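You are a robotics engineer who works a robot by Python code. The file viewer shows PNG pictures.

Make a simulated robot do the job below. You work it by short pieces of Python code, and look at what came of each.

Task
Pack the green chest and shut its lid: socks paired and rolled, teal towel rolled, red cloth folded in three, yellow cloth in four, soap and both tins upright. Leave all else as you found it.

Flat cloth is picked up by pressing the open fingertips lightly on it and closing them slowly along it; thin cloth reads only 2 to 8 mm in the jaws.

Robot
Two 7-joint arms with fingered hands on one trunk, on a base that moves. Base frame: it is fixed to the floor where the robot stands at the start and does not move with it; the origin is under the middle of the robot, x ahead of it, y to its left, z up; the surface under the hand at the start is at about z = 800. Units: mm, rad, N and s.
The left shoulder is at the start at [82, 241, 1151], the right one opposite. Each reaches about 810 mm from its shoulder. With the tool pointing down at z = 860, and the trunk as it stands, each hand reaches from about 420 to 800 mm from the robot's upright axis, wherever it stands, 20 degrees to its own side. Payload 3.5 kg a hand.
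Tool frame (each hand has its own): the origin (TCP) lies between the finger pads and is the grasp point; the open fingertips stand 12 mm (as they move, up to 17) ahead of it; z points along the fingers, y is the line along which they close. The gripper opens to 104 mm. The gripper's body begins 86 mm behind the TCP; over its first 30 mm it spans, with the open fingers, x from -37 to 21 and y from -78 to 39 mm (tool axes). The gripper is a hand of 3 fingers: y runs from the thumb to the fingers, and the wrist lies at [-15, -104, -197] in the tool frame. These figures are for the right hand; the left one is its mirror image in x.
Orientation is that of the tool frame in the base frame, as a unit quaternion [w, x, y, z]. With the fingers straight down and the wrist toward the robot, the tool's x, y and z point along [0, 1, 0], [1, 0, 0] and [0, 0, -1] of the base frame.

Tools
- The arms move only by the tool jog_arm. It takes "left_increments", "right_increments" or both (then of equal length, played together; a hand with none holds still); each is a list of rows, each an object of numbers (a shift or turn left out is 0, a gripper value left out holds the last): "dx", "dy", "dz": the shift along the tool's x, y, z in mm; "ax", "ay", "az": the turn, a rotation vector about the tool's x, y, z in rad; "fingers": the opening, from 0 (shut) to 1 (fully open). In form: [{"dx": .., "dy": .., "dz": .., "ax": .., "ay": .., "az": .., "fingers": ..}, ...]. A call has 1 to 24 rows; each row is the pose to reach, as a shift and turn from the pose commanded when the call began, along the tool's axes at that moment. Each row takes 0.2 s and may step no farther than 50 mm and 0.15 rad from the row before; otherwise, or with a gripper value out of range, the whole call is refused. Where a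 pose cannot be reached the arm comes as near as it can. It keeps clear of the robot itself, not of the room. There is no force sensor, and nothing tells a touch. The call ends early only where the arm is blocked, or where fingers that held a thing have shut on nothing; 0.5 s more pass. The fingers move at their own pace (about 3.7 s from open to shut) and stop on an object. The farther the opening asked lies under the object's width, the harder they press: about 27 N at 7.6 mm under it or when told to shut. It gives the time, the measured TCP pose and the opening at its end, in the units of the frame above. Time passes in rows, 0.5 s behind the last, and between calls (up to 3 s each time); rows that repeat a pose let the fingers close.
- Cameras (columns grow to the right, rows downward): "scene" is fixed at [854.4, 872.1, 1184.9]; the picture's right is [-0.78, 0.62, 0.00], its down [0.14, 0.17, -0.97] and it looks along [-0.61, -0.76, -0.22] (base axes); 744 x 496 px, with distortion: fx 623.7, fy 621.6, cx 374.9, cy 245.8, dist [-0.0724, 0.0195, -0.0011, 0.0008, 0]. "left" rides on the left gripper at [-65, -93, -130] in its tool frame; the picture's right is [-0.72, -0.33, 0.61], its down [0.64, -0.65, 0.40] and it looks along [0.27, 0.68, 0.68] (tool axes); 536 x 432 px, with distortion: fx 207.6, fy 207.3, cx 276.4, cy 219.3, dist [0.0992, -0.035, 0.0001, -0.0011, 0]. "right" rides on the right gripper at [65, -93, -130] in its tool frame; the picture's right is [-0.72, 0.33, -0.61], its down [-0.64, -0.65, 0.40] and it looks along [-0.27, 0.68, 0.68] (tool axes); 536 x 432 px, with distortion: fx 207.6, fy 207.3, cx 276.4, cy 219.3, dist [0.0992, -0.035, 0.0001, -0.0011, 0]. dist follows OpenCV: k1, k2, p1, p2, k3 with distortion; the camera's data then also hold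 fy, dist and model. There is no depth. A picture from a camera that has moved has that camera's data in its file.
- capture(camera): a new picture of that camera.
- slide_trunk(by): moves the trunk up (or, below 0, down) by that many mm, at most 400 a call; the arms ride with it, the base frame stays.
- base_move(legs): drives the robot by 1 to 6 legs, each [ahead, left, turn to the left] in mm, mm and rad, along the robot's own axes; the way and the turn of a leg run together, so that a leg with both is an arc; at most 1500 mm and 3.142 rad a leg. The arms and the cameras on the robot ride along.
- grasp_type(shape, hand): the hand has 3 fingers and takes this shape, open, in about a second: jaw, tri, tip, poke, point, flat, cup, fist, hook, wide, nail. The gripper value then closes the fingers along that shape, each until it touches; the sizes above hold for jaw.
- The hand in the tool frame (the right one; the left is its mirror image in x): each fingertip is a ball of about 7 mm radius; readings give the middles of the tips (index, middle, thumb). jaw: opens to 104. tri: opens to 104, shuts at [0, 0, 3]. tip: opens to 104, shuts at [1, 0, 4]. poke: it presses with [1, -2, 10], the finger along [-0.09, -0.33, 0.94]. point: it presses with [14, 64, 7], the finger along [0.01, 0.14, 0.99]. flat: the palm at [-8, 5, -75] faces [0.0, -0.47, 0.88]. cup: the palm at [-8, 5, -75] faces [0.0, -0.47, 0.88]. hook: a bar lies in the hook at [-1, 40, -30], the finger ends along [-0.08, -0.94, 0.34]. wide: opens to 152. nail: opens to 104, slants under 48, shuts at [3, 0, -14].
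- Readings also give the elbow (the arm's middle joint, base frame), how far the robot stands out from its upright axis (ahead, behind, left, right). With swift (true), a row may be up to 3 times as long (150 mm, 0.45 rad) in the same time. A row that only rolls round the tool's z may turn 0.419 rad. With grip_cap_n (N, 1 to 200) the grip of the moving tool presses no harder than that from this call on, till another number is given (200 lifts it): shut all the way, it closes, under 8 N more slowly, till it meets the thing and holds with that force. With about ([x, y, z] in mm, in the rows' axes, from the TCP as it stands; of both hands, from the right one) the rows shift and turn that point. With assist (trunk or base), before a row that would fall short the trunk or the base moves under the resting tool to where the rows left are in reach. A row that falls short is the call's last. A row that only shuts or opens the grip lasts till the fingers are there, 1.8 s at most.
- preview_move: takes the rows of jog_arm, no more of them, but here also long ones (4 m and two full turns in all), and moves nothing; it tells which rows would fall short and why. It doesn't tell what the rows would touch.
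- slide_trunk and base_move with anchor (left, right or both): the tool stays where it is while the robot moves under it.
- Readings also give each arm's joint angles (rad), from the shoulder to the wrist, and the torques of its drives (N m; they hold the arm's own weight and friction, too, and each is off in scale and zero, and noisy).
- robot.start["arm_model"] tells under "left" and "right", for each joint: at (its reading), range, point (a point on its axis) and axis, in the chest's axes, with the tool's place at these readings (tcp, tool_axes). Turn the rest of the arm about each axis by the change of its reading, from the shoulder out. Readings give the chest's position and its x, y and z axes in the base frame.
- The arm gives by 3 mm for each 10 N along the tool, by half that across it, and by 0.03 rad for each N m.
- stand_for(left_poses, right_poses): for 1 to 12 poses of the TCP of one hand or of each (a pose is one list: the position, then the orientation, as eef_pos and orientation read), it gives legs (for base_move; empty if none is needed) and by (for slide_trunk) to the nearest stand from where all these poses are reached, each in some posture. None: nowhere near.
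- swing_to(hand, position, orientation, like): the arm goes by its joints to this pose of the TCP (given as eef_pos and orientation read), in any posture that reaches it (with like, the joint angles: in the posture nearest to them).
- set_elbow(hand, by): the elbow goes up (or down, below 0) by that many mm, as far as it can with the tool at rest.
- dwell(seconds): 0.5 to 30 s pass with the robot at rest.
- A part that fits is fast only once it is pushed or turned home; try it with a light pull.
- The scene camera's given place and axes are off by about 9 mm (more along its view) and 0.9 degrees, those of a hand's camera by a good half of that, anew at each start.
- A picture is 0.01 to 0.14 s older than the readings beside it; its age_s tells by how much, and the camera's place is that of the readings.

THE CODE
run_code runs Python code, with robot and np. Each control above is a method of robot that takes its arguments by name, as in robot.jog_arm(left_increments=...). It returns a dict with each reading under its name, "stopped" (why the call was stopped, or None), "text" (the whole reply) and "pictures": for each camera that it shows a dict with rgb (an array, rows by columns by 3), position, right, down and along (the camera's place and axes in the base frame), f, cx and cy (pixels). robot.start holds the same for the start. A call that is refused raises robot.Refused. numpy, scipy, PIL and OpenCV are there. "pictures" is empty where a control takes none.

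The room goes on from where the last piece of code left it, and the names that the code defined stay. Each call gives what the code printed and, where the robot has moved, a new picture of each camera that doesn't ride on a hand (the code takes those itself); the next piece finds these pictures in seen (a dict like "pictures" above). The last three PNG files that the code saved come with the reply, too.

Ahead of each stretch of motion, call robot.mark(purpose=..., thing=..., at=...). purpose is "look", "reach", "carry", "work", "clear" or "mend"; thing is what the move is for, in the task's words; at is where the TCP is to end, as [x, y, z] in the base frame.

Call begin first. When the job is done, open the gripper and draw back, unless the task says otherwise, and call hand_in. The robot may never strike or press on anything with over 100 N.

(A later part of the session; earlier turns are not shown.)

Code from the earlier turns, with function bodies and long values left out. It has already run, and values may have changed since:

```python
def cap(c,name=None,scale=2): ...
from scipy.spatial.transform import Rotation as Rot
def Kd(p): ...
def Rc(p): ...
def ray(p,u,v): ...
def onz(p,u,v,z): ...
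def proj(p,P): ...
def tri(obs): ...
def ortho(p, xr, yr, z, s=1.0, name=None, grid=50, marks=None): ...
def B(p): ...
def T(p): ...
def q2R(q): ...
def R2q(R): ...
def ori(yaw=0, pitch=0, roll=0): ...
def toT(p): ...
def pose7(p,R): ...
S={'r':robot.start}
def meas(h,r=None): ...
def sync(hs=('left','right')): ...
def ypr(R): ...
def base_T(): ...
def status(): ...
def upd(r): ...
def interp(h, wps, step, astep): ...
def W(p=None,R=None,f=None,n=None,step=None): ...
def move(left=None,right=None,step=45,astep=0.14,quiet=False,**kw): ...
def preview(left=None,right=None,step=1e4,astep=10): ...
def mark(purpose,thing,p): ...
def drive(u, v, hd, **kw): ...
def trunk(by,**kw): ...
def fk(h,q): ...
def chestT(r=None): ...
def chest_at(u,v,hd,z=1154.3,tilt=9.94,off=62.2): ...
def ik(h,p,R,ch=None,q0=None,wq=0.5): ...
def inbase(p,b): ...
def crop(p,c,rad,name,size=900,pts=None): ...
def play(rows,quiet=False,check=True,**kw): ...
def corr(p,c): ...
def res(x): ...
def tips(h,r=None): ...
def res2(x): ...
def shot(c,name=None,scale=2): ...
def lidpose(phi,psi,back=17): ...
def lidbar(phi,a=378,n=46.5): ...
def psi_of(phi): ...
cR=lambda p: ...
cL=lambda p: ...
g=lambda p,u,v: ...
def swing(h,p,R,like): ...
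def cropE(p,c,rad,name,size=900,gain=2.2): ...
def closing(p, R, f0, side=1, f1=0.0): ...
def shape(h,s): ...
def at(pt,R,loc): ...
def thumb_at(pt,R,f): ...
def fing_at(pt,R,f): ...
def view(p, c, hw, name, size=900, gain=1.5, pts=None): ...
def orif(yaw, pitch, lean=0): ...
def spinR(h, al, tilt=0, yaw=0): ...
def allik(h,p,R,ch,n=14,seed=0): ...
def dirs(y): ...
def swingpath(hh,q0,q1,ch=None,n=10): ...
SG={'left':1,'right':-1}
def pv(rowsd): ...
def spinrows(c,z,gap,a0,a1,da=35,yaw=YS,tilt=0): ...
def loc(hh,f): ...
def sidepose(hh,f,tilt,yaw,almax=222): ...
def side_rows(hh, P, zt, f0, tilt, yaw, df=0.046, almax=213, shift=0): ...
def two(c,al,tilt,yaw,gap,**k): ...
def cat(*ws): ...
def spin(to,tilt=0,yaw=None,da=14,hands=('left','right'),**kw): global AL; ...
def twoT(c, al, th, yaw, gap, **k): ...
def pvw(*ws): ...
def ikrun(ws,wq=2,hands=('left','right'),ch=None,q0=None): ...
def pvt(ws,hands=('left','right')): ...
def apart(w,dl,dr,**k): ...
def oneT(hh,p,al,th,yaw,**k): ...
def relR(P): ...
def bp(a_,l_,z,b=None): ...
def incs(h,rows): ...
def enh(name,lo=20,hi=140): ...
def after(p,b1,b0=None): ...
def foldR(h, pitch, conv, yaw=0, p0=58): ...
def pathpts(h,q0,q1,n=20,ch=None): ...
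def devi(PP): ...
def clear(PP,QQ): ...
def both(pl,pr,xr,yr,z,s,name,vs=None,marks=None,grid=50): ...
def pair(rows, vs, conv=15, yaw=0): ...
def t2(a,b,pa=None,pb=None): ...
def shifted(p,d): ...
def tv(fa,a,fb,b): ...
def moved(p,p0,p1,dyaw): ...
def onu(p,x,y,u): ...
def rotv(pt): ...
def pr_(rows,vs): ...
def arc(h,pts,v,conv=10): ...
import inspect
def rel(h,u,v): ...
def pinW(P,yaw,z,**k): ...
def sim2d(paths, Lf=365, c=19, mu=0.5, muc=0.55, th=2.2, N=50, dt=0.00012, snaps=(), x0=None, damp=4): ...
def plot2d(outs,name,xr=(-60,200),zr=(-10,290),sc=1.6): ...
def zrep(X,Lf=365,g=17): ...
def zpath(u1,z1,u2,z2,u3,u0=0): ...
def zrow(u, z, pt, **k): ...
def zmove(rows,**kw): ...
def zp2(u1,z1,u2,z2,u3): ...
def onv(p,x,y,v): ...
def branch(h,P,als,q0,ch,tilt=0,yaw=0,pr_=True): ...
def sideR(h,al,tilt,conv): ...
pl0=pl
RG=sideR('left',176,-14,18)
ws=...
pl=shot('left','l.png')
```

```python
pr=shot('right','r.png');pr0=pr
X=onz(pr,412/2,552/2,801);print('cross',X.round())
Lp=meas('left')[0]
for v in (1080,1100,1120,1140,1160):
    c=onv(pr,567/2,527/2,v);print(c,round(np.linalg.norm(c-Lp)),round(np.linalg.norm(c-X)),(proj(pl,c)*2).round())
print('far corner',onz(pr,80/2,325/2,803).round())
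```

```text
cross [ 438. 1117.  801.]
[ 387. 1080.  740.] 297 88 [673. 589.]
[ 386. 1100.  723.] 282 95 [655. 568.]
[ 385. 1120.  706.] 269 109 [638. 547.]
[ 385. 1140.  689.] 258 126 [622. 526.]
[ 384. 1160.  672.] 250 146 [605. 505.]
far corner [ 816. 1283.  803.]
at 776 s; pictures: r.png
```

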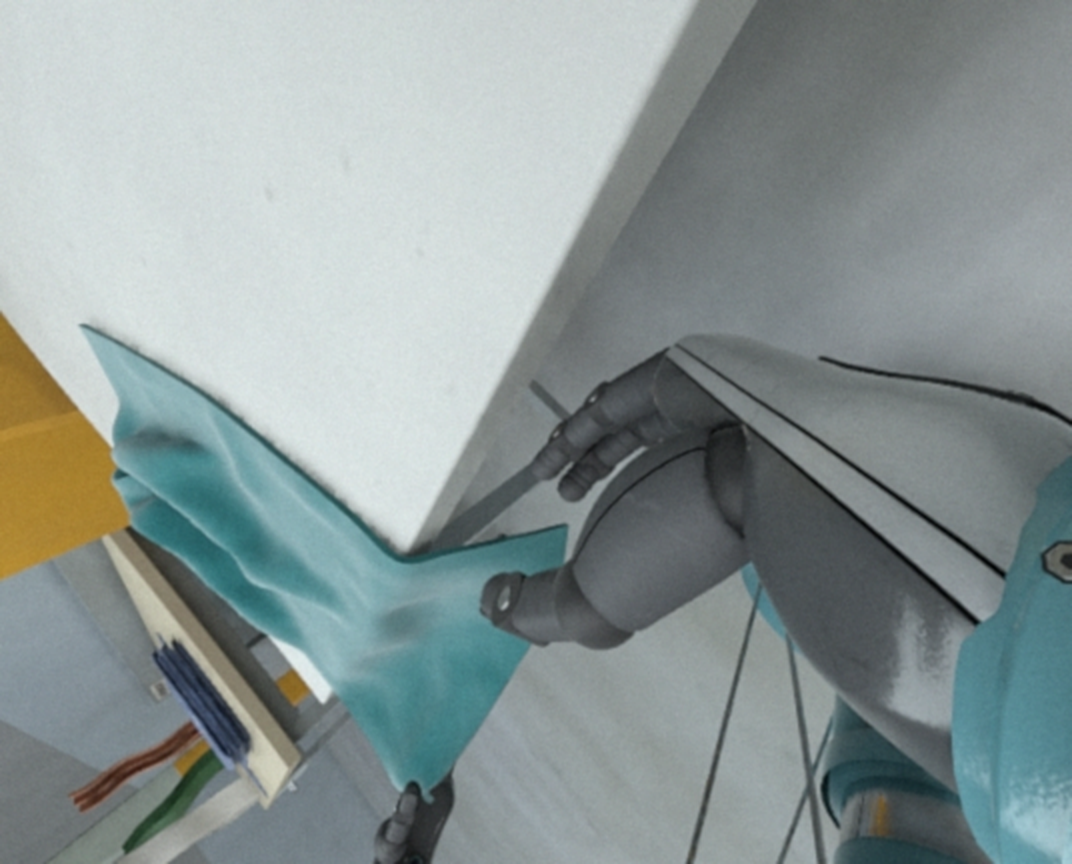

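```python
mark('reach','teal towel',[392,1112,742])
RG2=sideR('right',146,-10,-5)
ws=[{'right':W([398,1035,760],sideR('right',128,-5,5))},{'right':W([396,1052,728],RG2)}]
ikrun(ws,hands=('right',));print(pvt(ws,('right',)))
move(right=[w['right'] for w in ws])
pr=shot('right','r.png');print(tips('right').round())
```

```text
right [ 0.22  0.9  -0.71  1.63  2.29 -0.5   0.66] 0.1 elb [ 85. 737. 955.] wr [304. 840. 816.] cam [380. 897. 862.]
right [ 0.23  0.6  -0.54  1.23  2.4  -0.88  0.06] 0.1 elb [ 93. 804. 900.] wr [319. 842. 739.] cam [368. 903. 810.]
every row is in reach
t 777.4 stopped None base [ -27.  1203.8   -0.7] chest [  36. 1202. 1159.] trunk [-253.0, 501.0]
  left [ 329.5 1364.2  804.8] [ 19.7 -74.8 -90.1] w 0.0 err [-0.5 -0.8 -0.2] elb [ 109. 1728. 1070.] q [ 0.69  1.33 -1.51  2.19  2.87  0.09  0.71]
  right [ 396.  1052.5  728.6] [ 11.8 -33.4 101.9] w 44.9 err [0.  0.5 0.6] elb [ 92. 805. 899.] q [ 0.22  0.59 -0.52  1.23  2.38 -0.89  0.07]
[[ 424. 1061.  718.]
 [ 414. 1063.  704.]
 [ 370. 1050.  746.]]
at 777 s; pictures: scene, r.png
```

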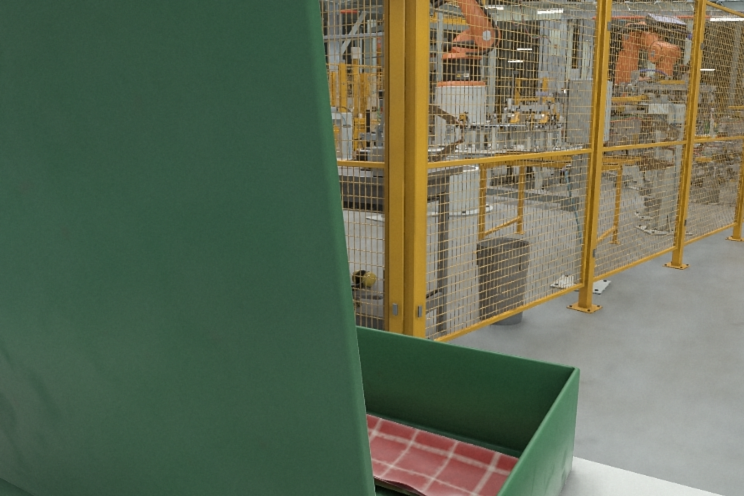

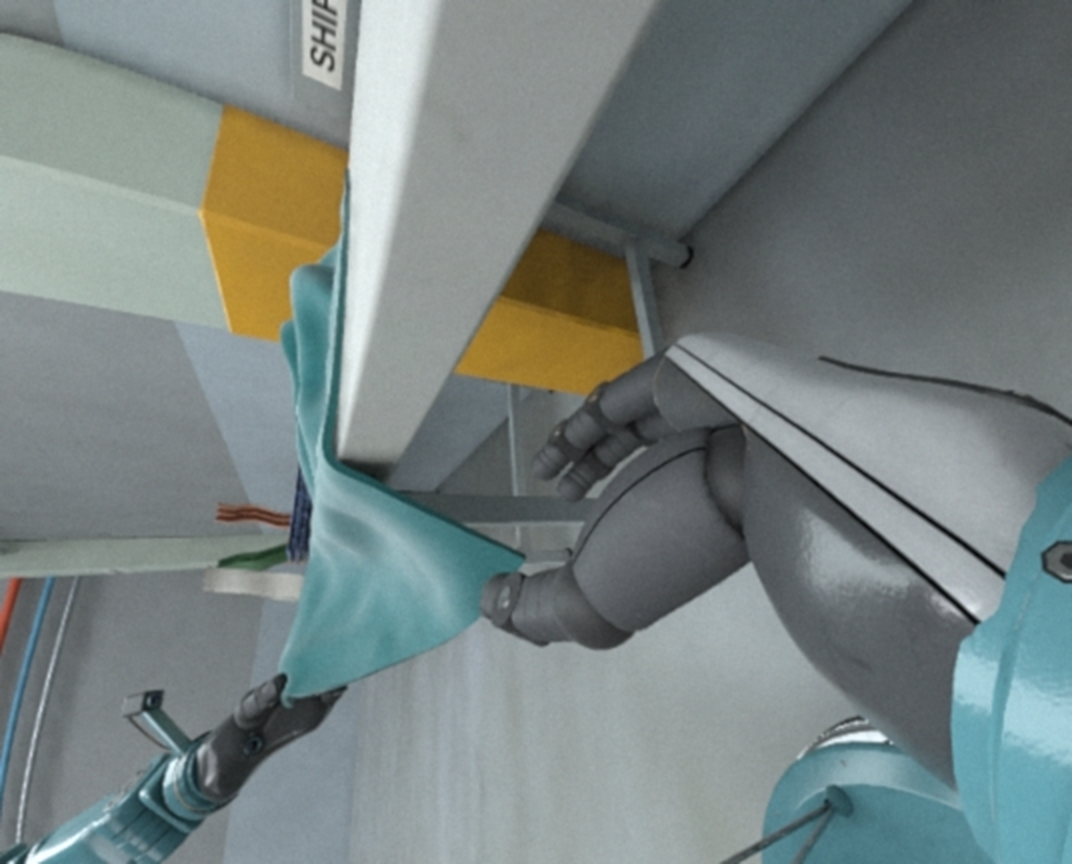

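```python
C,e=t2((567,527),(525,557),pr0,pr);print(C,e)
def match(p0,poly0,p1,xy):
    best=None
    for a,b in zip(poly0[:-1],poly0[1:]):
        for t in np.linspace(0,1,41):
            q=np.array(a)*(1-t)+np.array(b)*t;X,e=t2(q,xy,p0,p1);s=np.abs(e).sum()
            if best is None or s<best[0]:best=(round(s,1),X)
    return best
print('side',[match(pr0,[(567,527),(412,558)],pr,xy) for xy in ((465,527),(400,493))])
print('near',[match(pr0,[(567,527),(566,570),(527,648),(450,770)],pr,xy) for xy in ((478,618),(440,647),(390,667))])
```

```text
[ 386. 1120.  706.] [array([-0.2, -0.4]), array([-0.2,  0.6])]
side [(np.float64(0.1), array([ 405., 1128.,  737.])), (np.float64(0.0), array([ 425., 1132.,  771.]))]
near [(np.float64(0.2), array([ 356., 1174.,  715.])), (np.float64(0.0), array([ 339., 1239.,  721.])), (np.float64(0.2), array([ 327., 1282.,  747.]))]
at 777 s; pictures: none, as the robot has not moved
```

```python
RG2=sideR('right',147,-8,-15)
ws=[{'right':W([395,1100,717],RG2,f=.36,n=3)},{'right':W([385,1136,721.5],RG2,f=.3,n=3)}]
ikrun(ws,hands=('right',))
move(right=[w['right'] for w in ws],grip_cap_n=14)
pr=shot('right','a.png')
move(right=[W(f=0,n=8)],grip_cap_n=14)
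pr=shot('right','r.png');print(tips('right').round())
```

```text
right [ 0.37  0.5  -0.64  1.1   2.28 -0.97  0.06] 0.0 elb [130. 831. 893.] wr [355. 881. 733.] cam [391. 950. 803.]
right [ 0.34  0.48 -0.68  1.2   2.24 -0.87  0.11] 0.0 elb [122. 837. 888.] wr [345. 917. 738.] cam [381. 986. 808.]
t 779.4 stopped None base [ -27.  1203.8   -0.7] chest [  36. 1202. 1159.] trunk [-253.0, 501.0]
  left [ 329.7 1364.4  804.7] [ 19.4 -74.8 -90.6] w 0.0 err [-0.3 -0.6 -0.3] elb [ 109. 1728. 1070.] q [ 0.69  1.33 -1.51  2.19  2.87  0.09  0.71]
  right [ 384.8 1136.3  721.4] [ 20.1 -32.6  99.4] w 29.6 err [-0.2  0.3 -0.1] elb [122. 836. 888.] q [ 0.34  0.49 -0.7   1.21  2.26 -0.86  0.1 ]
t 782.9 stopped None base [ -27.  1203.8   -0.7] chest [  36. 1202. 1159.] trunk [-253.0, 501.0]
  left [ 329.6 1364.3  804.7] [ 19.4 -74.8 -90.6] w 0.0 err [-0.4 -0.7 -0.3] elb [ 109. 1728. 1070.] q [ 0.69  1.33 -1.51  2.19  2.87  0.09  0.71]
  right [ 384.8 1136.2  721.4] [ 20.1 -32.6  99.4] w 0.0 err [-0.2  0.2 -0.1] elb [122. 836. 888.] q [ 0.34  0.49 -0.7   1.21  2.26 -0.86  0.1 ]
[[ 389. 1141.  728.]
 [ 378. 1141.  712.]
 [ 375. 1137.  728.]]
at 783 s; pictures: scene, a.png, r.png
```

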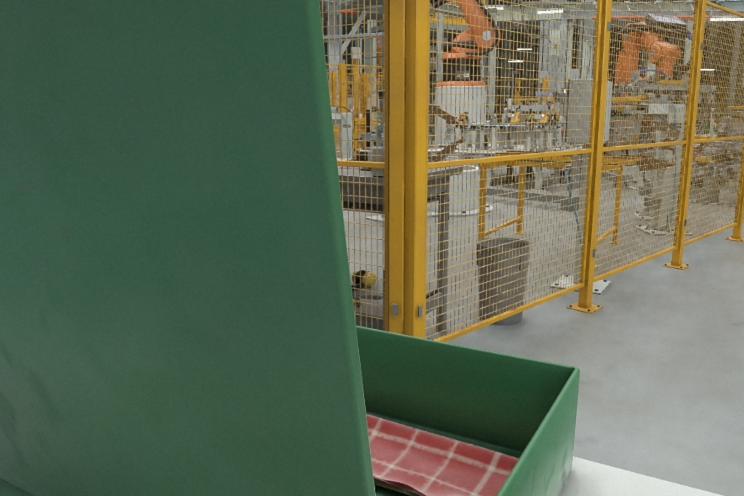

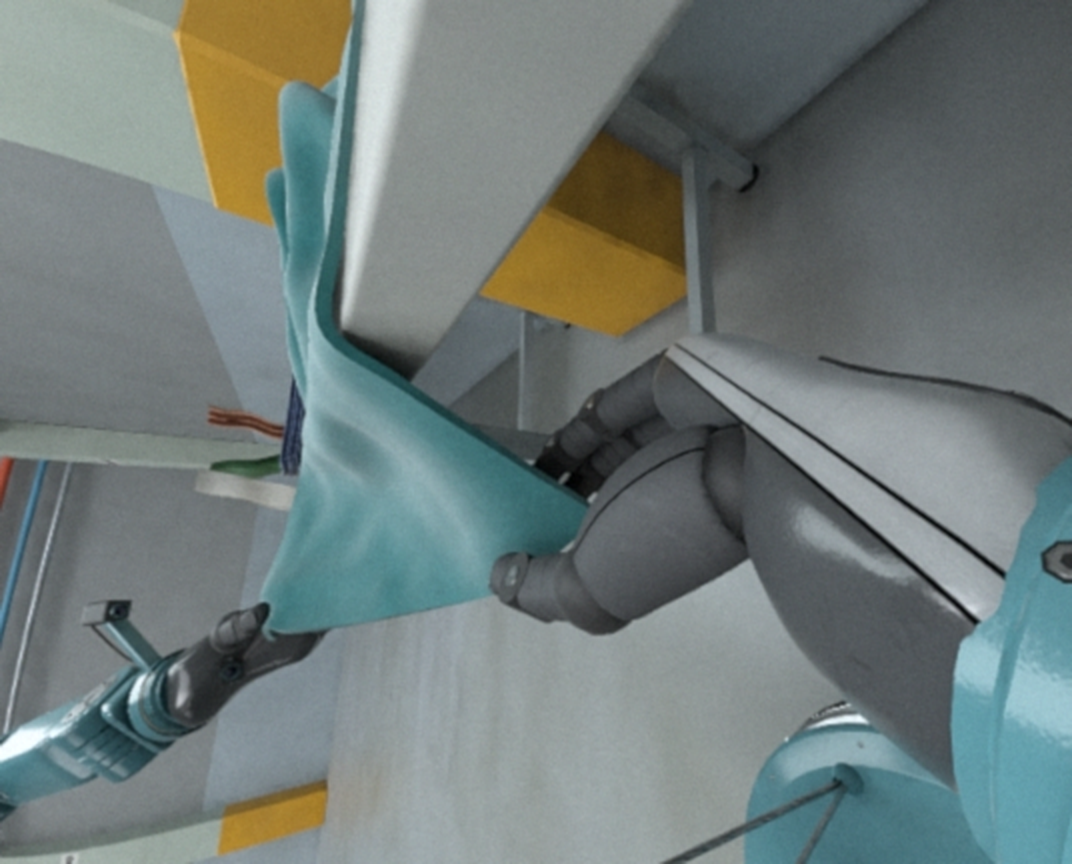

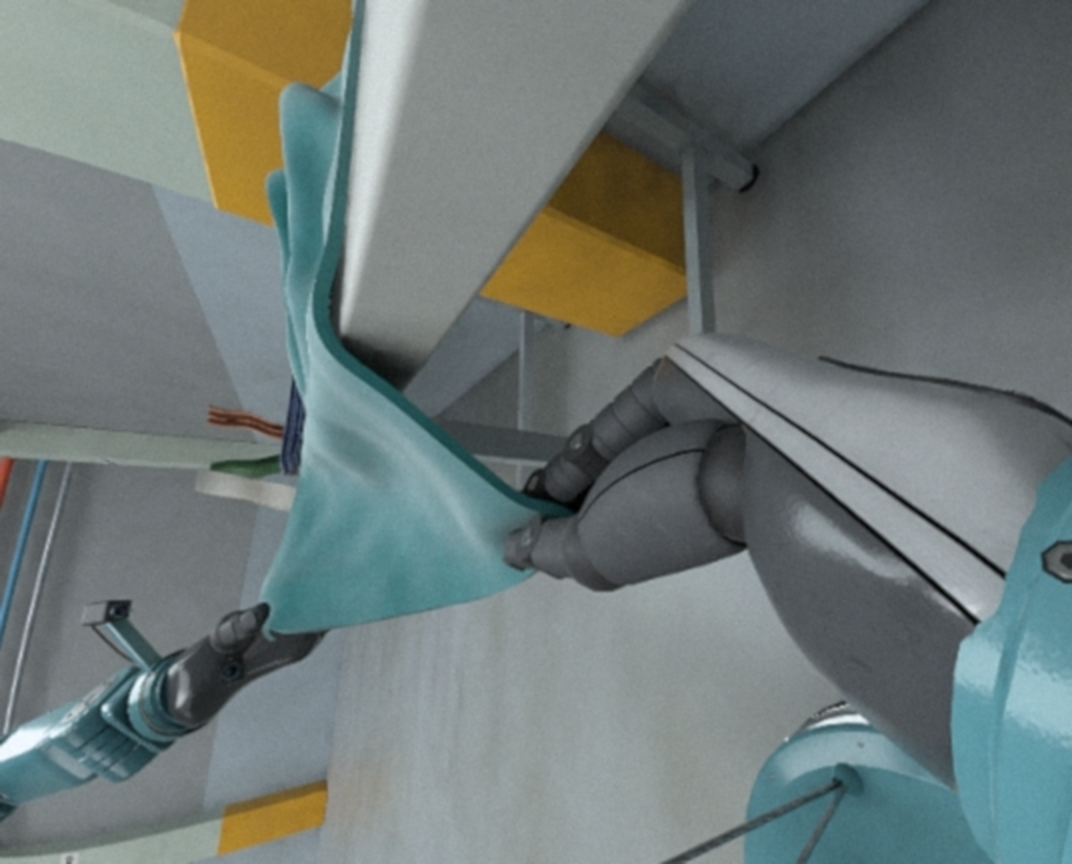

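```python
VC=1204
ws=[{'left':W([345,1352,815],sideR('left',105,0,14)),'right':W([365,1108,775],sideR('right',125,-4,-8))},
    two([370,1215,850],103,0,0,262),two([420,VC,1000],100,0,0,264),two([450,VC,1160],100,0,0,266)]
ikrun(ws);print(pvt(ws))
mark('carry','teal towel',[380,VC,1160])
move(**cat(*ws),grip_cap_n=14)
drive(-110,VC,0)
pl=shot('left','l.png'); pr=shot('right','r.png')
```

```text
left [ 1.2   1.27 -1.96  2.15  2.84  0.02  0.82] 0.1 elb [ 150. 1723. 1088.] wr [ 257. 1533.  912.] cam [ 351. 1488.  922.]
left [ 1.65  1.17 -2.24  2.02  2.66 -0.32  1.12] 0.1 elb [ 194. 1711. 1125.] wr [ 332. 1543.  948.] cam [ 412. 1476.  955.]
left [ 2.21  1.15 -2.33  2.07  2.56 -0.58  1.65] 0.0 elb [ 194. 1708. 1202.] wr [ 387. 1533. 1100.] cam [ 468. 1466. 1103.]
left [ 2.52  1.07 -2.21  1.89  2.68 -0.9   1.9 ] 0.0 elb [ 188. 1695. 1260.] wr [ 417. 1534. 1260.] cam [ 498. 1467. 1263.]
right [ 0.42  0.89 -0.95  1.73  2.06 -0.53  0.91] 0.1 elb [122. 742. 958.] wr [322. 898. 838.] cam [384. 972. 879.]
right [ 0.64  1.11 -1.01  2.04  1.76 -0.64  1.83] 0.1 elb [ 137.  701. 1024.] wr [332. 887. 948.] cam [412. 954. 955.]
right [ 0.99  1.14 -0.87  2.06  1.94 -0.98  2.13] 0.0 elb [ 174.  696. 1069.] wr [ 387.  875. 1100.] cam [ 468.  942. 1103.]
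right [ 1.43  1.   -0.8   1.89  2.07 -1.31  2.38] 0.0 elb [ 232.  719. 1119.] wr [ 417.  874. 1260.] cam [ 498.  941. 1263.]
every row is in reach
t 786.3 stopped None base [ -27.  1203.8   -0.7] chest [  35. 1202. 1160.] trunk [-253.0, 501.0]
  left [ 449.4 1336.4 1159.5] [ -0.1 -80.  -90. ] w 0.0 err [-0.6 -0.6 -0.5] elb [ 196. 1702. 1225.] q [ 2.26  1.13 -1.87  1.89  2.5  -0.98  2.06]
  right [ 449.1 1071.2 1160.1] [ -0.6 -80.   89.4] w 0.0 err [-0.9  0.2  0.1] elb [ 227.  714. 1130.] q [ 1.48  1.03 -0.88  1.89  2.1  -1.26  2.35]
t 788.1 stopped None base [-102.8 1203.4    0.4] chest [ -46. 1202. 1160.] trunk [-254.0, 500.0]
  left [ 367.  1341.2 1159.6] [  0.3 -80.1 -90.3] w 0.0 err [0. 0. 0.] elb [ 110. 1705. 1225.] q [ 2.25  1.13 -1.87  1.89  2.5  -0.98  2.05]
  right [ 369.9 1076.1 1159.8] [  1.1 -80.   90.6] w 0.0 err [0. 0. 0.] elb [ 152.  717. 1129.] q [ 1.48  1.03 -0.88  1.89  2.1  -1.26  2.35]
at 789 s; pictures: scene, l.png, r.png
```

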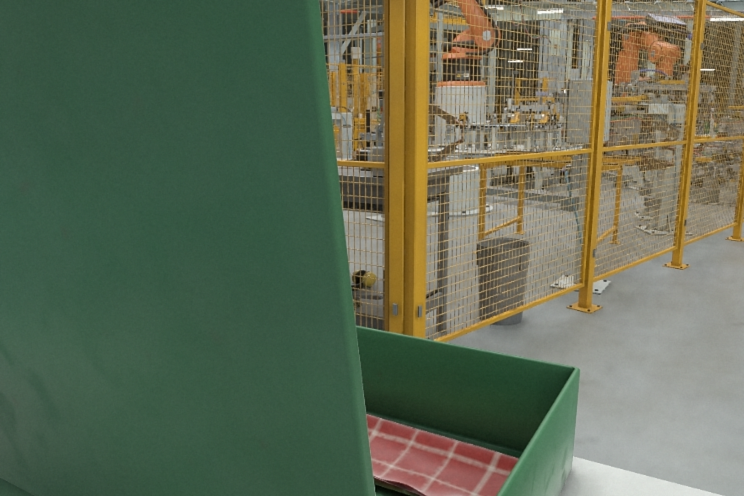

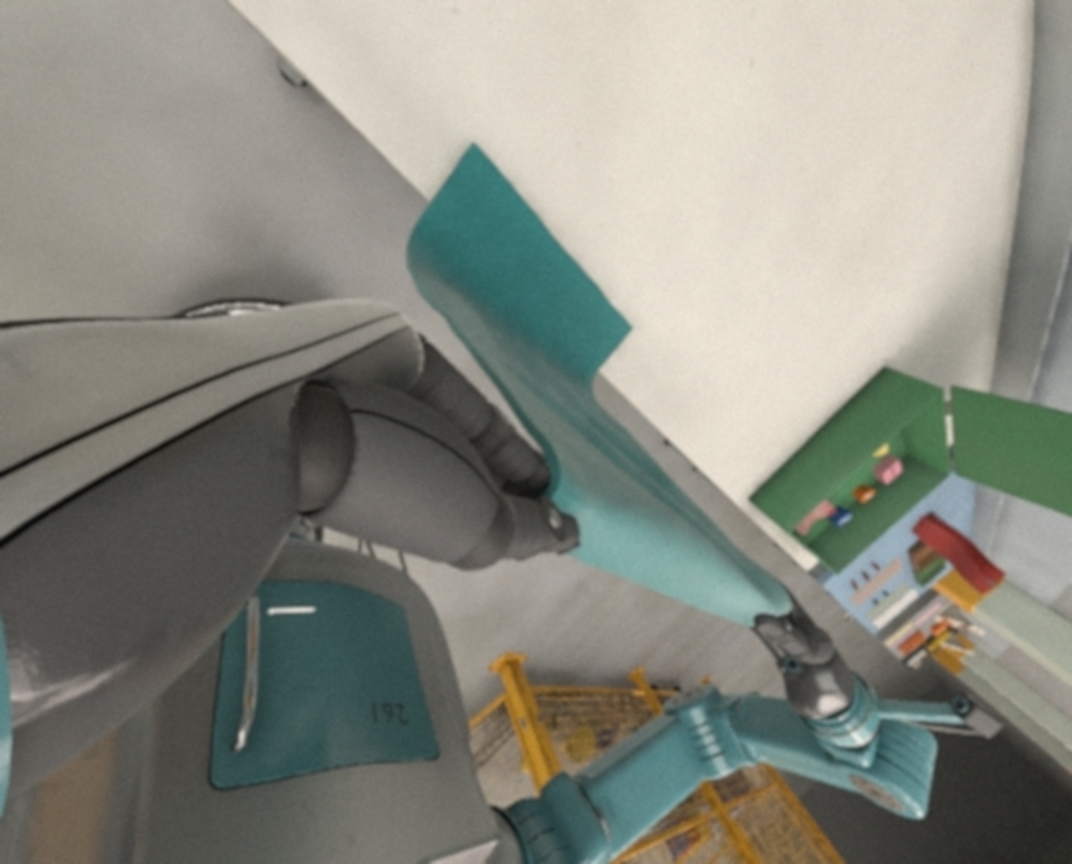

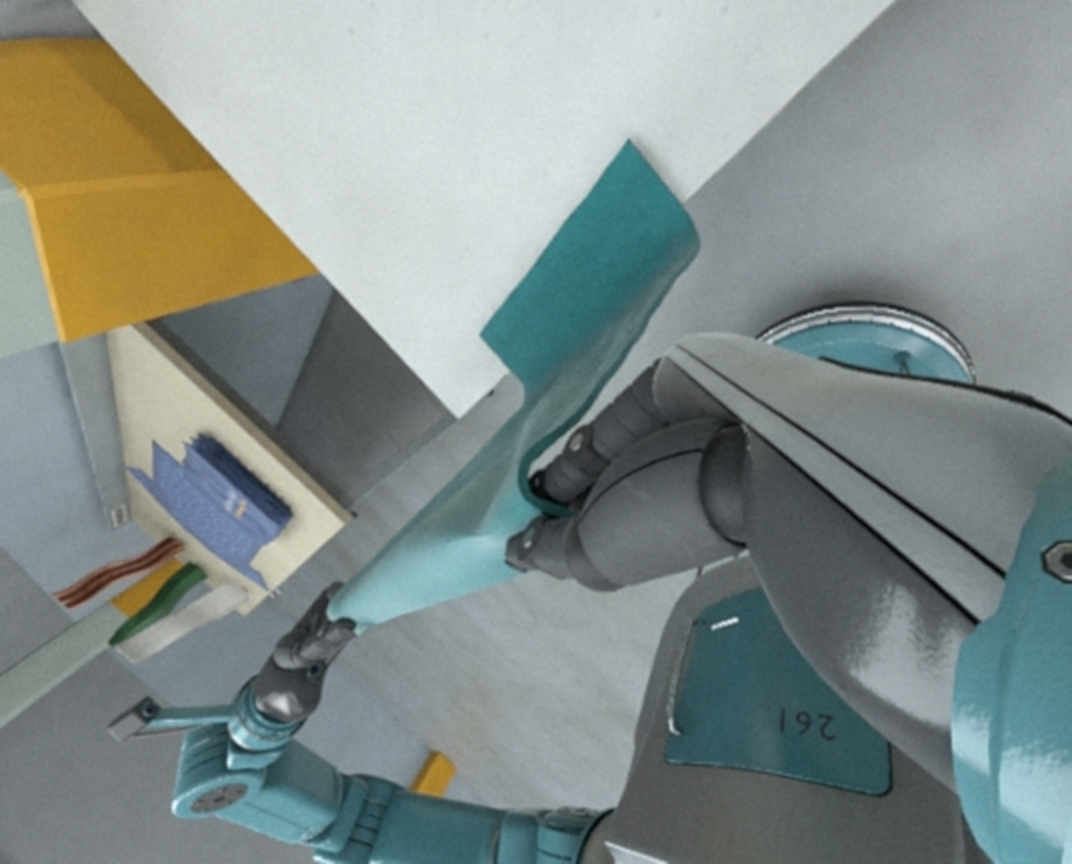

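```python
a,_=t2((474,143),(481,334));b,_=t2((632,327),(630,140));print(a,b,np.linalg.norm(a-b))
print('top edge',match(pl,[(580,557),(660,590),(755,622)],pr,(440,594)))
def prev_spin(al0,al1,n=24,hands=('left','right')):
    a_={}
    for hh in hands:
        sg=np.sign(Rot.from_matrix(spinR(hh,0).T@spinR(hh,10)).as_rotvec()[2])
        a_[hh+'_increments']=[{'az':float(sg*np.radians((al1-al0)*i/n))} for i in range(1,n+1)]
    return [l[:260] for l in robot.preview_move(**a_)['text'].split('\n') if 'fingertips' not in l]
print(prev_spin(100,580))
for h in SG:
    print(h);_=branch(h,meas(h)[0],range(100,590,30),S['r'][h+'_joint angles'],None,yaw=0.4)
```

```text
[ 504. 1351.  806.] [ 515. 1059.  805.] 292.20882943538857
top edge (np.float64(0.0), array([ 344., 1227., 1150.]))
Traceback (most recent call last):
  File "code317", line 9, in <module>
    print(prev_spin(100,580))
          ~~~~~~~~~^^^^^^^^^
  File "code317", line 8, in prev_spin
    return [l[:260] for l in robot.preview_move(**a_)['text'].split('\n') if 'fingertips' not in l]
                             ~~~~~~~~~~~~~~~~~~^^^^^^
Refused: 7.3303828583761845 is not a number from -6.98132 to 6.98132
at 789 s; pictures: none, as the robot has not moved
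```

```python
print(prev_spin(100,495))
for h in SG:
    print(h);_=branch(h,meas(h)[0],range(100,590,30),S['r'][h+'_joint angles'],None,yaw=0.4)
```

```text
['left hand would fall short: row 19, 20, 21, 22, 23, 24 (row 19: joint 6, 7 at its end (1 is at the shoulder); short by 1.0 mm and 0.244 rad; another posture of the arm reaches the last pose; with assist the robot looks for a place from which the rows are in re', 'right hand would fall short: row 19, 20, 21, 22, 23, 24 (row 19: joint 6, 7 at its end (1 is at the shoulder); short by 1.0 mm and 0.244 rad; another posture of the arm reaches the last pose; with assist the robot looks for a place from which the rows are in r']
left
100 [ 2.25  1.13 -1.86  1.89  2.5  -0.98  2.05] 0.0 elb [ 110. 1704. 1226.] wr [ 333. 1538. 1260.]
130 [ 2.22  1.26 -1.86  2.11  2.23 -0.62  1.83] 0.0 elb [  79. 1723. 1204.] wr [ 287. 1538. 1230.]
160 [ 2.09  1.35 -1.86  2.24  2.03 -0.22  1.48] 0.0 elb [  61. 1732. 1180.] wr [ 262. 1538. 1181.]
190 [ 2.03  1.33 -2.01  2.22  1.35  0.27  1.61] 0.1 elb [  68. 1730. 1173.] wr [ 265. 1538. 1127.]
220 [ 1.87  1.23 -1.99  2.08  1.19  0.7   1.27] 0.0 elb [  98. 1719. 1161.] wr [ 295. 1538. 1081.]
250 [ 1.77  1.09 -1.94  1.85  0.98  1.07  1.02] 0.0 elb [ 135. 1699. 1151.] wr [ 344. 1538. 1056.]
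280 [ 1.73  0.95 -1.88  1.59  0.76  1.38  0.79] 0.0 elb [ 169. 1673. 1146.] wr [ 399. 1539. 1059.]
310 [ 1.75  0.83 -1.81  1.37  0.54  1.61  0.52] 0.0 elb [ 195. 1649. 1151.] wr [ 444. 1539. 1089.]
340 [ 1.81  0.77 -1.75  1.24  0.28  1.75  0.2 ] 0.0 elb [ 207. 1634. 1167.] wr [ 469. 1539. 1138.]
370 [ 1.88  0.78 -1.69  1.25 -0.    1.74 -0.15] 0.0 elb [ 204. 1637. 1187.] wr [ 466. 1539. 1193.]
400 [ 1.95  0.87 -1.63  1.4  -0.28  1.6  -0.47] 0.0 elb [ 184. 1655. 1201.] wr [ 436. 1539. 1238.]
430 [ 1.99  0.99 -1.57  1.64 -0.53  1.36 -0.74] 0.0 elb [ 154. 1681. 1203.] wr [ 387. 1539. 1263.]
460 [ 1.98  1.14 -1.52  1.89 -0.78  1.06 -0.98] 0.0 elb [ 119. 1706. 1194.] wr [ 333. 1538. 1260.]
490 [ 1.91  1.27 -1.51  2.11 -1.03  0.7  -1.23] 0.0 elb [  84. 1724. 1178.] wr [ 287. 1538. 1230.]
520 [ 1.79  1.36 -1.53  2.24 -1.25  0.28 -1.55] 0.0 elb [  62. 1732. 1162.] wr [ 262. 1538. 1181.]
550 [ 1.78  1.35 -1.73  2.22 -1.88 -0.21 -1.46] 0.1 elb [  66. 1731. 1156.] wr [ 265. 1538. 1127.]
580 [ 1.63  1.25 -1.71  2.08 -2.04 -0.63 -1.82] 0.0 elb [  92. 1721. 1139.] wr [ 295. 1538. 1081.]
right
100 [ 1.48  1.03 -0.88  1.89  2.1  -1.26  2.36] 0.0 elb [ 151.  716. 1130.] wr [ 338.  879. 1260.]
130 [ 1.34  1.16 -0.83  2.11  1.88 -0.9   2.08] 0.0 elb [ 113.  694. 1120.] wr [ 293.  878. 1230.]
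160 [ 1.16  1.26 -0.82  2.24  1.65 -0.46  1.76] 0.0 elb [  81.  682. 1112.] wr [ 268.  878. 1181.]
190 [ 0.73  1.14 -0.51  2.23  1.76 -0.21  1.03] 0.1 elb [  73.  695. 1052.] wr [ 271.  878. 1127.]
220 [ 0.49  0.58 -0.08  2.08  2.05 -0.59  0.03] 0.1 elb [ 83. 799. 925.] wr [ 301.  878. 1081.]
250 [ 0.57  0.28  0.05  1.85  2.23 -1.   -0.65] 0.0 elb [116. 877. 902.] wr [ 350.  879. 1057.]
280 [ 0.74  0.17  0.1   1.59  2.33 -1.39 -1.16] 0.0 elb [162. 909. 923.] wr [ 404.  879. 1060.]
310 [ 0.94  0.14  0.11  1.37  2.34 -1.75 -1.58] 0.0 elb [204. 918. 962.] wr [ 450.  879. 1090.]
340 [ 1.1   0.2   0.01  1.24  2.32 -1.99 -2.04] 0.0 elb [ 231.  904. 1003.] wr [ 474.  880. 1138.]
370 [ 1.24  0.42 -0.34  1.25  2.39 -1.99 -2.64] 0.1 elb [ 234.  848. 1047.] wr [ 471.  880. 1193.]
400 [ 1.25  0.47 -0.3   1.44  2.16 -1.99 -2.98] 6.8 elb [ 231.  835. 1053.] wr [ 434.  880. 1240.]
430 [ 1.17  0.41 -0.11  1.84  1.87 -1.99 -2.98] 51.8 elb [ 226.  845. 1032.] wr [ 347.  892. 1280.]
460 [ 1.2   0.43 -0.12  2.2   1.62 -1.99 -2.98] 99.3 elb [ 227.  841. 1038.] wr [ 252.  926. 1304.]
490 [ 2.77  1.08 -2.55  2.11 -0.37  0.42 -1.77] 0.2 elb [  79.  705. 1279.] wr [ 293.  878. 1230.]
520 [ 2.48  1.26 -2.32  2.24 -0.59  0.09 -2.13] 0.1 elb [  72.  681. 1218.] wr [ 268.  878. 1181.]
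550 [ 2.37  1.23 -2.41  2.23 -1.61 -0.41 -1.66] 0.1 elb [  86.  685. 1210.] wr [ 271.  878. 1127.]
580 [ 2.16  1.13 -2.35  2.08 -1.8  -0.84 -1.97] 0.0 elb [ 121.  699. 1199.] wr [ 301.  878. 1081.]
at 790 s; pictures: scene
```

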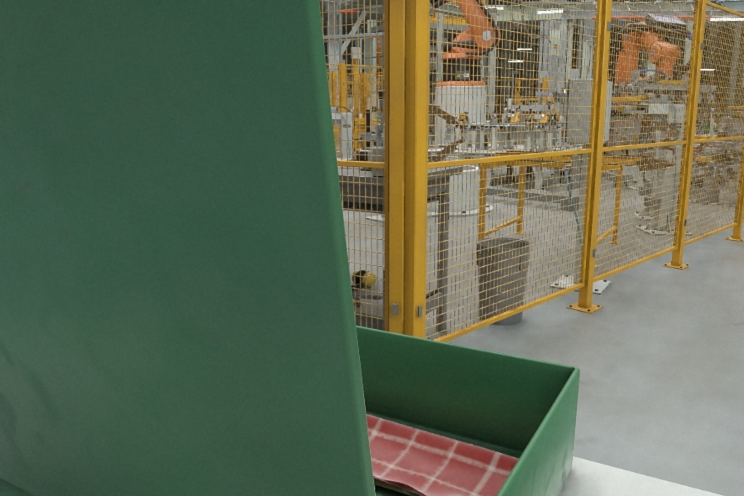

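```python
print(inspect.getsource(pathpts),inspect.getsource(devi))
YS=0.4;CW=np.array([368.5,1208.6,1160.]);GAP=268
mark('work','teal towel',CW)
move(**cat(two(CW,112,0,YS,GAP)),grip_cap_n=14);AL=112
spin(168,da=10,grip_cap_n=14)
for h in SG:
    q0=np.array(S['r'][h+'_joint angles'])
    for al in (190,200,210):
        w=two(CW,al,0,YS,GAP)[h];lk=q0.copy();lk[4:]=[1.3,.35,1.5]
        q,e,pts=ik(h,w['p'],w['R'],None,lk,wq=2);c,C=chestT()
        P=np.array([C@fk(h,q0+(q-q0)*t)[0]+c for t in np.linspace(0,1,11)])
        print(h,al,q.round(2),round(e,1),'dev',(P-P[0]).min(0).round(),(P-P[0]).max(0).round())
```

```text
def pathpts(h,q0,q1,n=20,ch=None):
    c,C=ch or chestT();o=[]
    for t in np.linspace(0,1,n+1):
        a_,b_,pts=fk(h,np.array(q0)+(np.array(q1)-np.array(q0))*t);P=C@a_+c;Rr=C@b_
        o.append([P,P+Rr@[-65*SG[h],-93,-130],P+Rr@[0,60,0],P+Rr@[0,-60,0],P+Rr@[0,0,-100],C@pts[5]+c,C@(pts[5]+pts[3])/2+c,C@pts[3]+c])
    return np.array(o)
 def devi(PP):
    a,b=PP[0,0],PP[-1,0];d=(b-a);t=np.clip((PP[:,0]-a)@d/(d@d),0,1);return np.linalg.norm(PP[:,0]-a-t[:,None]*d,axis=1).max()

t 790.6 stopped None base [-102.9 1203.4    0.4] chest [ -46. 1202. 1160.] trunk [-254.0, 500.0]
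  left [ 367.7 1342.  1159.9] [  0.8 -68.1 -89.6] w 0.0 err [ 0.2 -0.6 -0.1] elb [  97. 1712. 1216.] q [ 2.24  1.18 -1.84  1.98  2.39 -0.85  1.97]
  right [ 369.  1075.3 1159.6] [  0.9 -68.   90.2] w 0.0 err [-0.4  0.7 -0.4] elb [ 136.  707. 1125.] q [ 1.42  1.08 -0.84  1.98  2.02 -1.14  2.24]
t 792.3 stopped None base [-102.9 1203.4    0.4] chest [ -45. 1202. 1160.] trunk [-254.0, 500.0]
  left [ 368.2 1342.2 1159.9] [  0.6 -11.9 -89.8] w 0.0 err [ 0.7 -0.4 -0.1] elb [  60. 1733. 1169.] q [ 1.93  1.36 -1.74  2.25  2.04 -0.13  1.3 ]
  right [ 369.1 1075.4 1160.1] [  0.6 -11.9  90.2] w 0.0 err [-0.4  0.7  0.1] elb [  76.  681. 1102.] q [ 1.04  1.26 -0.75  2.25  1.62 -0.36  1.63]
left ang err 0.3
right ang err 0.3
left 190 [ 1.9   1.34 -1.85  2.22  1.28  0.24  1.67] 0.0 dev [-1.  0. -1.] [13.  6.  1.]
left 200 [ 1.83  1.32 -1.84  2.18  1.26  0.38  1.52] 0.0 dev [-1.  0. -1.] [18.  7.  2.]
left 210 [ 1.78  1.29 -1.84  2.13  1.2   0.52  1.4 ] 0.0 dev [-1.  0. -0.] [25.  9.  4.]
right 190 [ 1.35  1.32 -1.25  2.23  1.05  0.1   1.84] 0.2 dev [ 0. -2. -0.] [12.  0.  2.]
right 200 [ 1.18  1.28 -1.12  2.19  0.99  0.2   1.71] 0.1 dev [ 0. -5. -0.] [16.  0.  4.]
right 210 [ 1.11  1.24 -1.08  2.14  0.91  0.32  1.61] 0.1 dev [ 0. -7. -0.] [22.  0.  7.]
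at 792 s; pictures: scene
```

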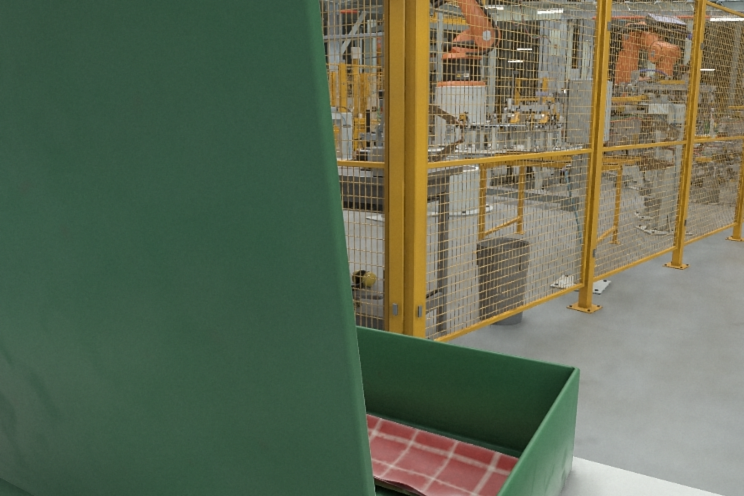

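```python
print(prev_spin(168,540))
pl=shot('left','l.png'); pr=shot('right','r.png')
```

```text
['left hand would fall short: row 16, 17, 18, 19, 20, 21, 22, 23, 24 (row 16: joint 6, 7 at its end (1 is at the shoulder); short by 2.0 mm and 0.314 rad; another posture of the arm reaches the last pose; with assist the robot looks for a place from which the ro', 'right hand would fall short: row 16, 17, 18, 19, 20, 21, 22, 23, 24 (row 16: joint 6, 7 at its end (1 is at the shoulder); short by 2.0 mm and 0.279 rad; another posture of the arm reaches the last pose; with assist the robot looks for a place from which the r']
at 793 s; pictures: scene, l.png, r.png
```

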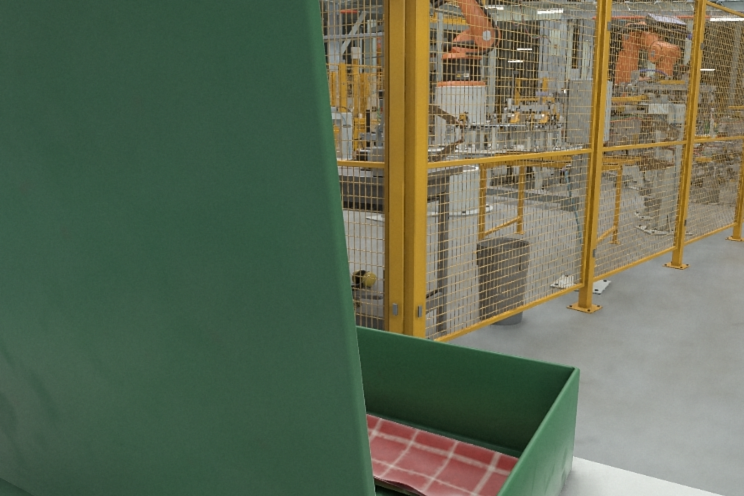

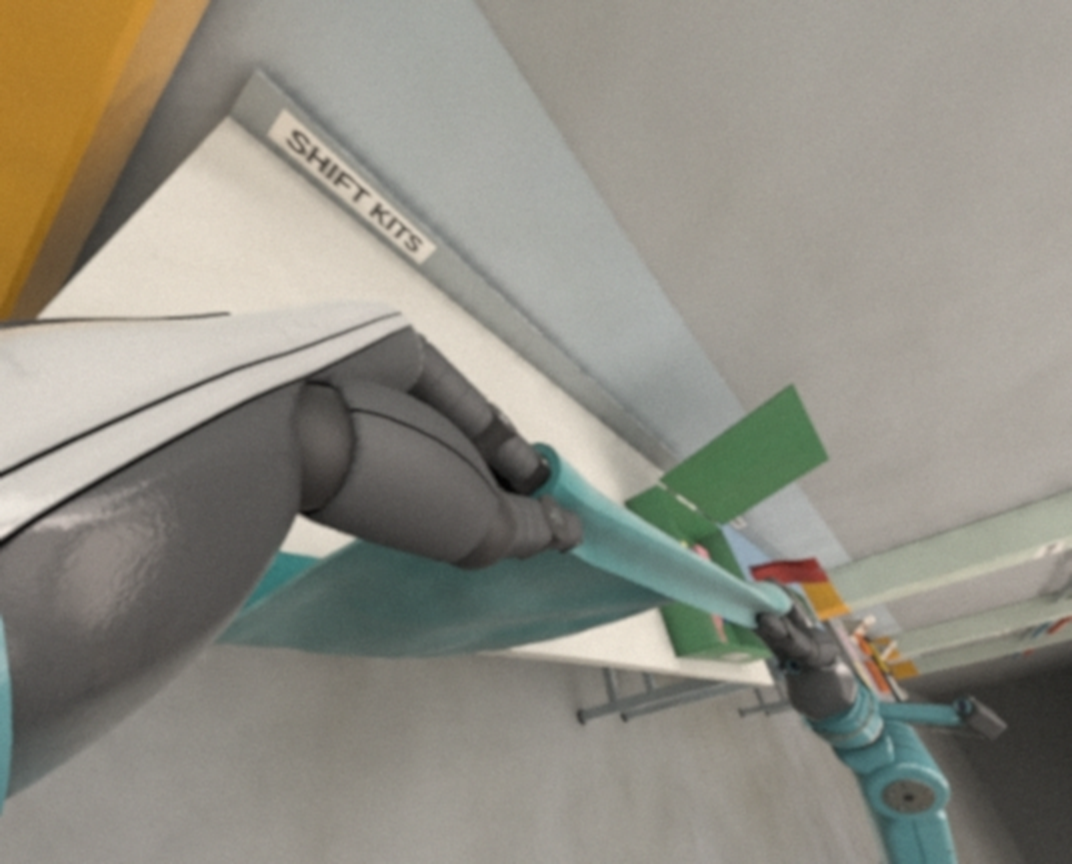

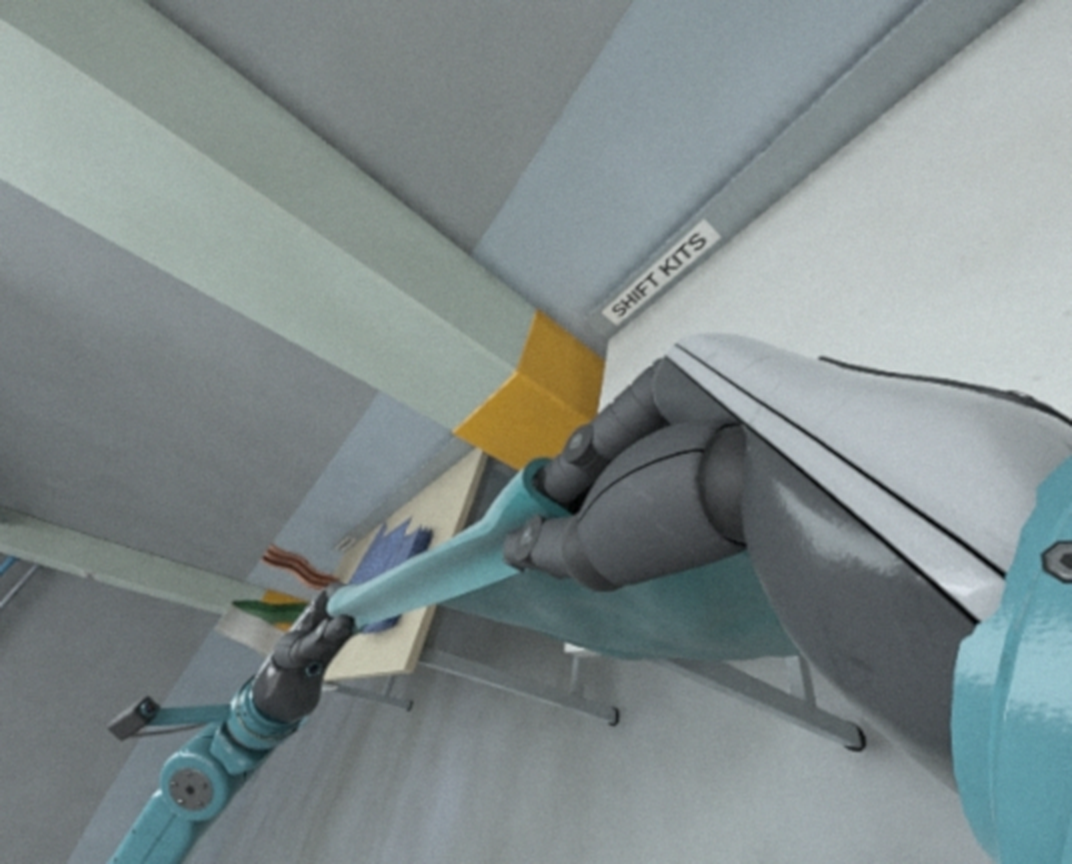

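```python
w=two(CW+[0,3,0],204,0,YS,GAP-6)
swing('right',w['right']['p'],w['right']['R'],[1.2,1.27,-1.15,2.17,1.0,0.28,1.68])
swing('left',w['left']['p'],w['left']['R'],[1.8,1.31,-1.84,2.16,1.24,0.43,1.47])
print(prev_spin(204,555))
```

```text
goal [ 1.17  1.25 -1.11  2.18  1.02  0.24  1.6 ] 0.0 path [[382.0, 1073.0, 1162.0], [386.0, 1074.0, 1164.0], [381.0, 1076.0, 1164.0]]
Traceback (most recent call last):
  File "code321", line 2, in <module>
    swing('right',w['right']['p'],w['right']['R'],[1.2,1.27,-1.15,2.17,1.0,0.28,1.68])
    ~~~~~^^^^^^^^^^^^^^^^^^^^^^^^^^^^^^^^^^^^^^^^^^^^^^^^^^^^^^^^^^^^^^^^^^^^^^^^^^^^^
  File "code39", line 6, in swing
    r=upd(robot.swing_to(hand=h,position=P[:3],orientation=P[3:],like=[float(x) for x in q]));sync([h]);status()
          ~~~~~~~~~~~~~~^^^^^^^^^^^^^^^^^^^^^^^^^^^^^^^^^^^^^^^^^^^^^^^^^^^^^^^^^^^^^^^^^^^^
Refused: it found no way there; nothing moved
at 793 s; pictures: scene
```

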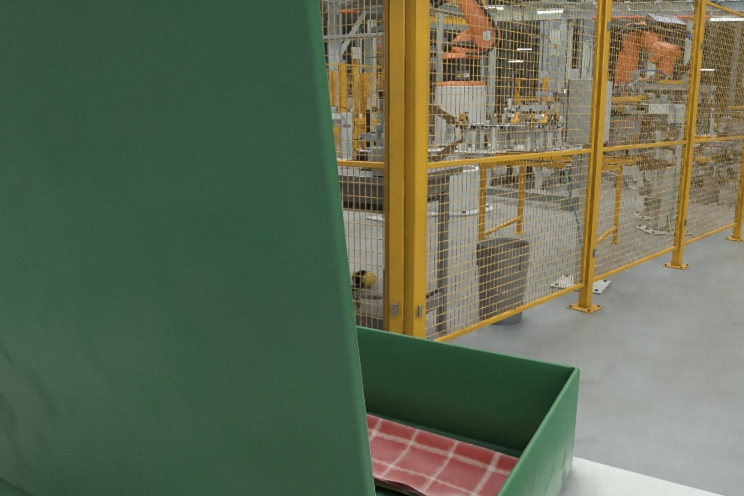

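```python
def cross_rows(du,dz,a_end=540,conv=0,dv=0):
    rows=[]
    for al,k in ((168,.5),(168,1),(174,1),(180,1),(186,1),(192,1),(198,1),(204,1),(212,1),(220,1),(228,.5),(236,0)):
        c=CW+np.array([du,dv,dz])*k;w=two(c,al,0,YS,GAP)
        if conv:
            for h in SG:w[h]['R']=spinR(h,al,0,YS+SG[h]*conv*k)
        rows.append(w)
    return rows,[two(CW,al,0,YS,GAP) for al in np.linspace(260,a_end,12)]
def short(ws):
    a_={hh+'_increments':incs(hh,[(w[hh]['p'],w[hh]['R'],None) for w in ws]) for hh in SG}
    t=robot.preview_move(**a_)['text']
    return {h:next((l.split('fall short:')[1][:60] for l in t.split('\n') if l.startswith(h+' hand would')),'ok') for h in SG}
for du,dz,cv in ((0,0,0),(-20,0,0),(-40,0,0),(-40,-50,0),(-40,50,0),(0,0,8),(-20,0,8),(-40,0,8),(0,0,14)):
    a,b=cross_rows(du,dz,conv=cv);print(du,dz,cv,short(a+b))
```

```text
0 0 0 {'left': ' row 19, 20, 21, 22, 23, 24 (row 19: joint 6, 7 at its end (', 'right': ' row 19, 20, 21, 22, 23, 24 (row 19: joint 6, 7 at its end ('}
-20 0 0 {'left': ' row 19, 20, 21, 22, 23, 24 (row 19: joint 6, 7 at its end (', 'right': 'ok'}
-40 0 0 {'left': ' row 19, 20, 21, 22, 23, 24 (row 19: joint 6, 7 at its end (', 'right': 'ok'}
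-40 -50 0 {'left': ' row 19, 20, 21, 22, 23, 24 (row 19: joint 6, 7 at its end (', 'right': 'ok'}
-40 50 0 {'left': ' row 19, 20, 21, 22, 23, 24 (row 19: joint 6, 7 at its end (', 'right': 'ok'}
0 0 8 {'left': 'ok', 'right': 'ok'}
-20 0 8 {'left': 'ok', 'right': 'ok'}
-40 0 8 {'left': 'ok', 'right': 'ok'}
0 0 14 {'left': 'ok', 'right': 'ok'}
at 793 s; pictures: scene
```

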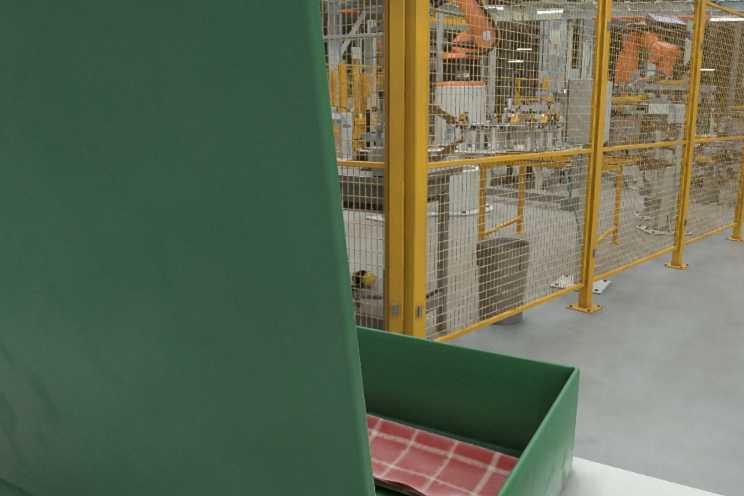

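```python
a,b=cross_rows(0,0,conv=10);print(short(a+b))
move(**cat(*a),grip_cap_n=14);AL=236
print(prev_spin(236,555))
pl=shot('left','l.png'); pr=shot('right','r.png')
```

```text
{'left': 'ok', 'right': 'ok'}
t 797.3 stopped None base [-102.9 1203.4    0.4] chest [ -46. 1202. 1160.] trunk [-254.0, 500.0]
  left [ 367.3 1342.2 1159.1] [ -0.3  56.1 -89.5] w 0.0 err [-0.3 -0.4 -0.9] elb [  85. 1670.  991.] q [ 0.64  0.89 -0.44  1.95 -0.06  0.56  2.04]
  right [ 369.2 1075.7 1160.2] [ 0.4 55.9 90.2] w 0.0 err [-0.2  1.1  0.2] elb [ 94. 738. 991.] q [ 0.66  0.88 -0.48  1.96 -0.03  0.54  2.01]
['every row is in reach']
at 798 s; pictures: scene, l.png, r.png
```

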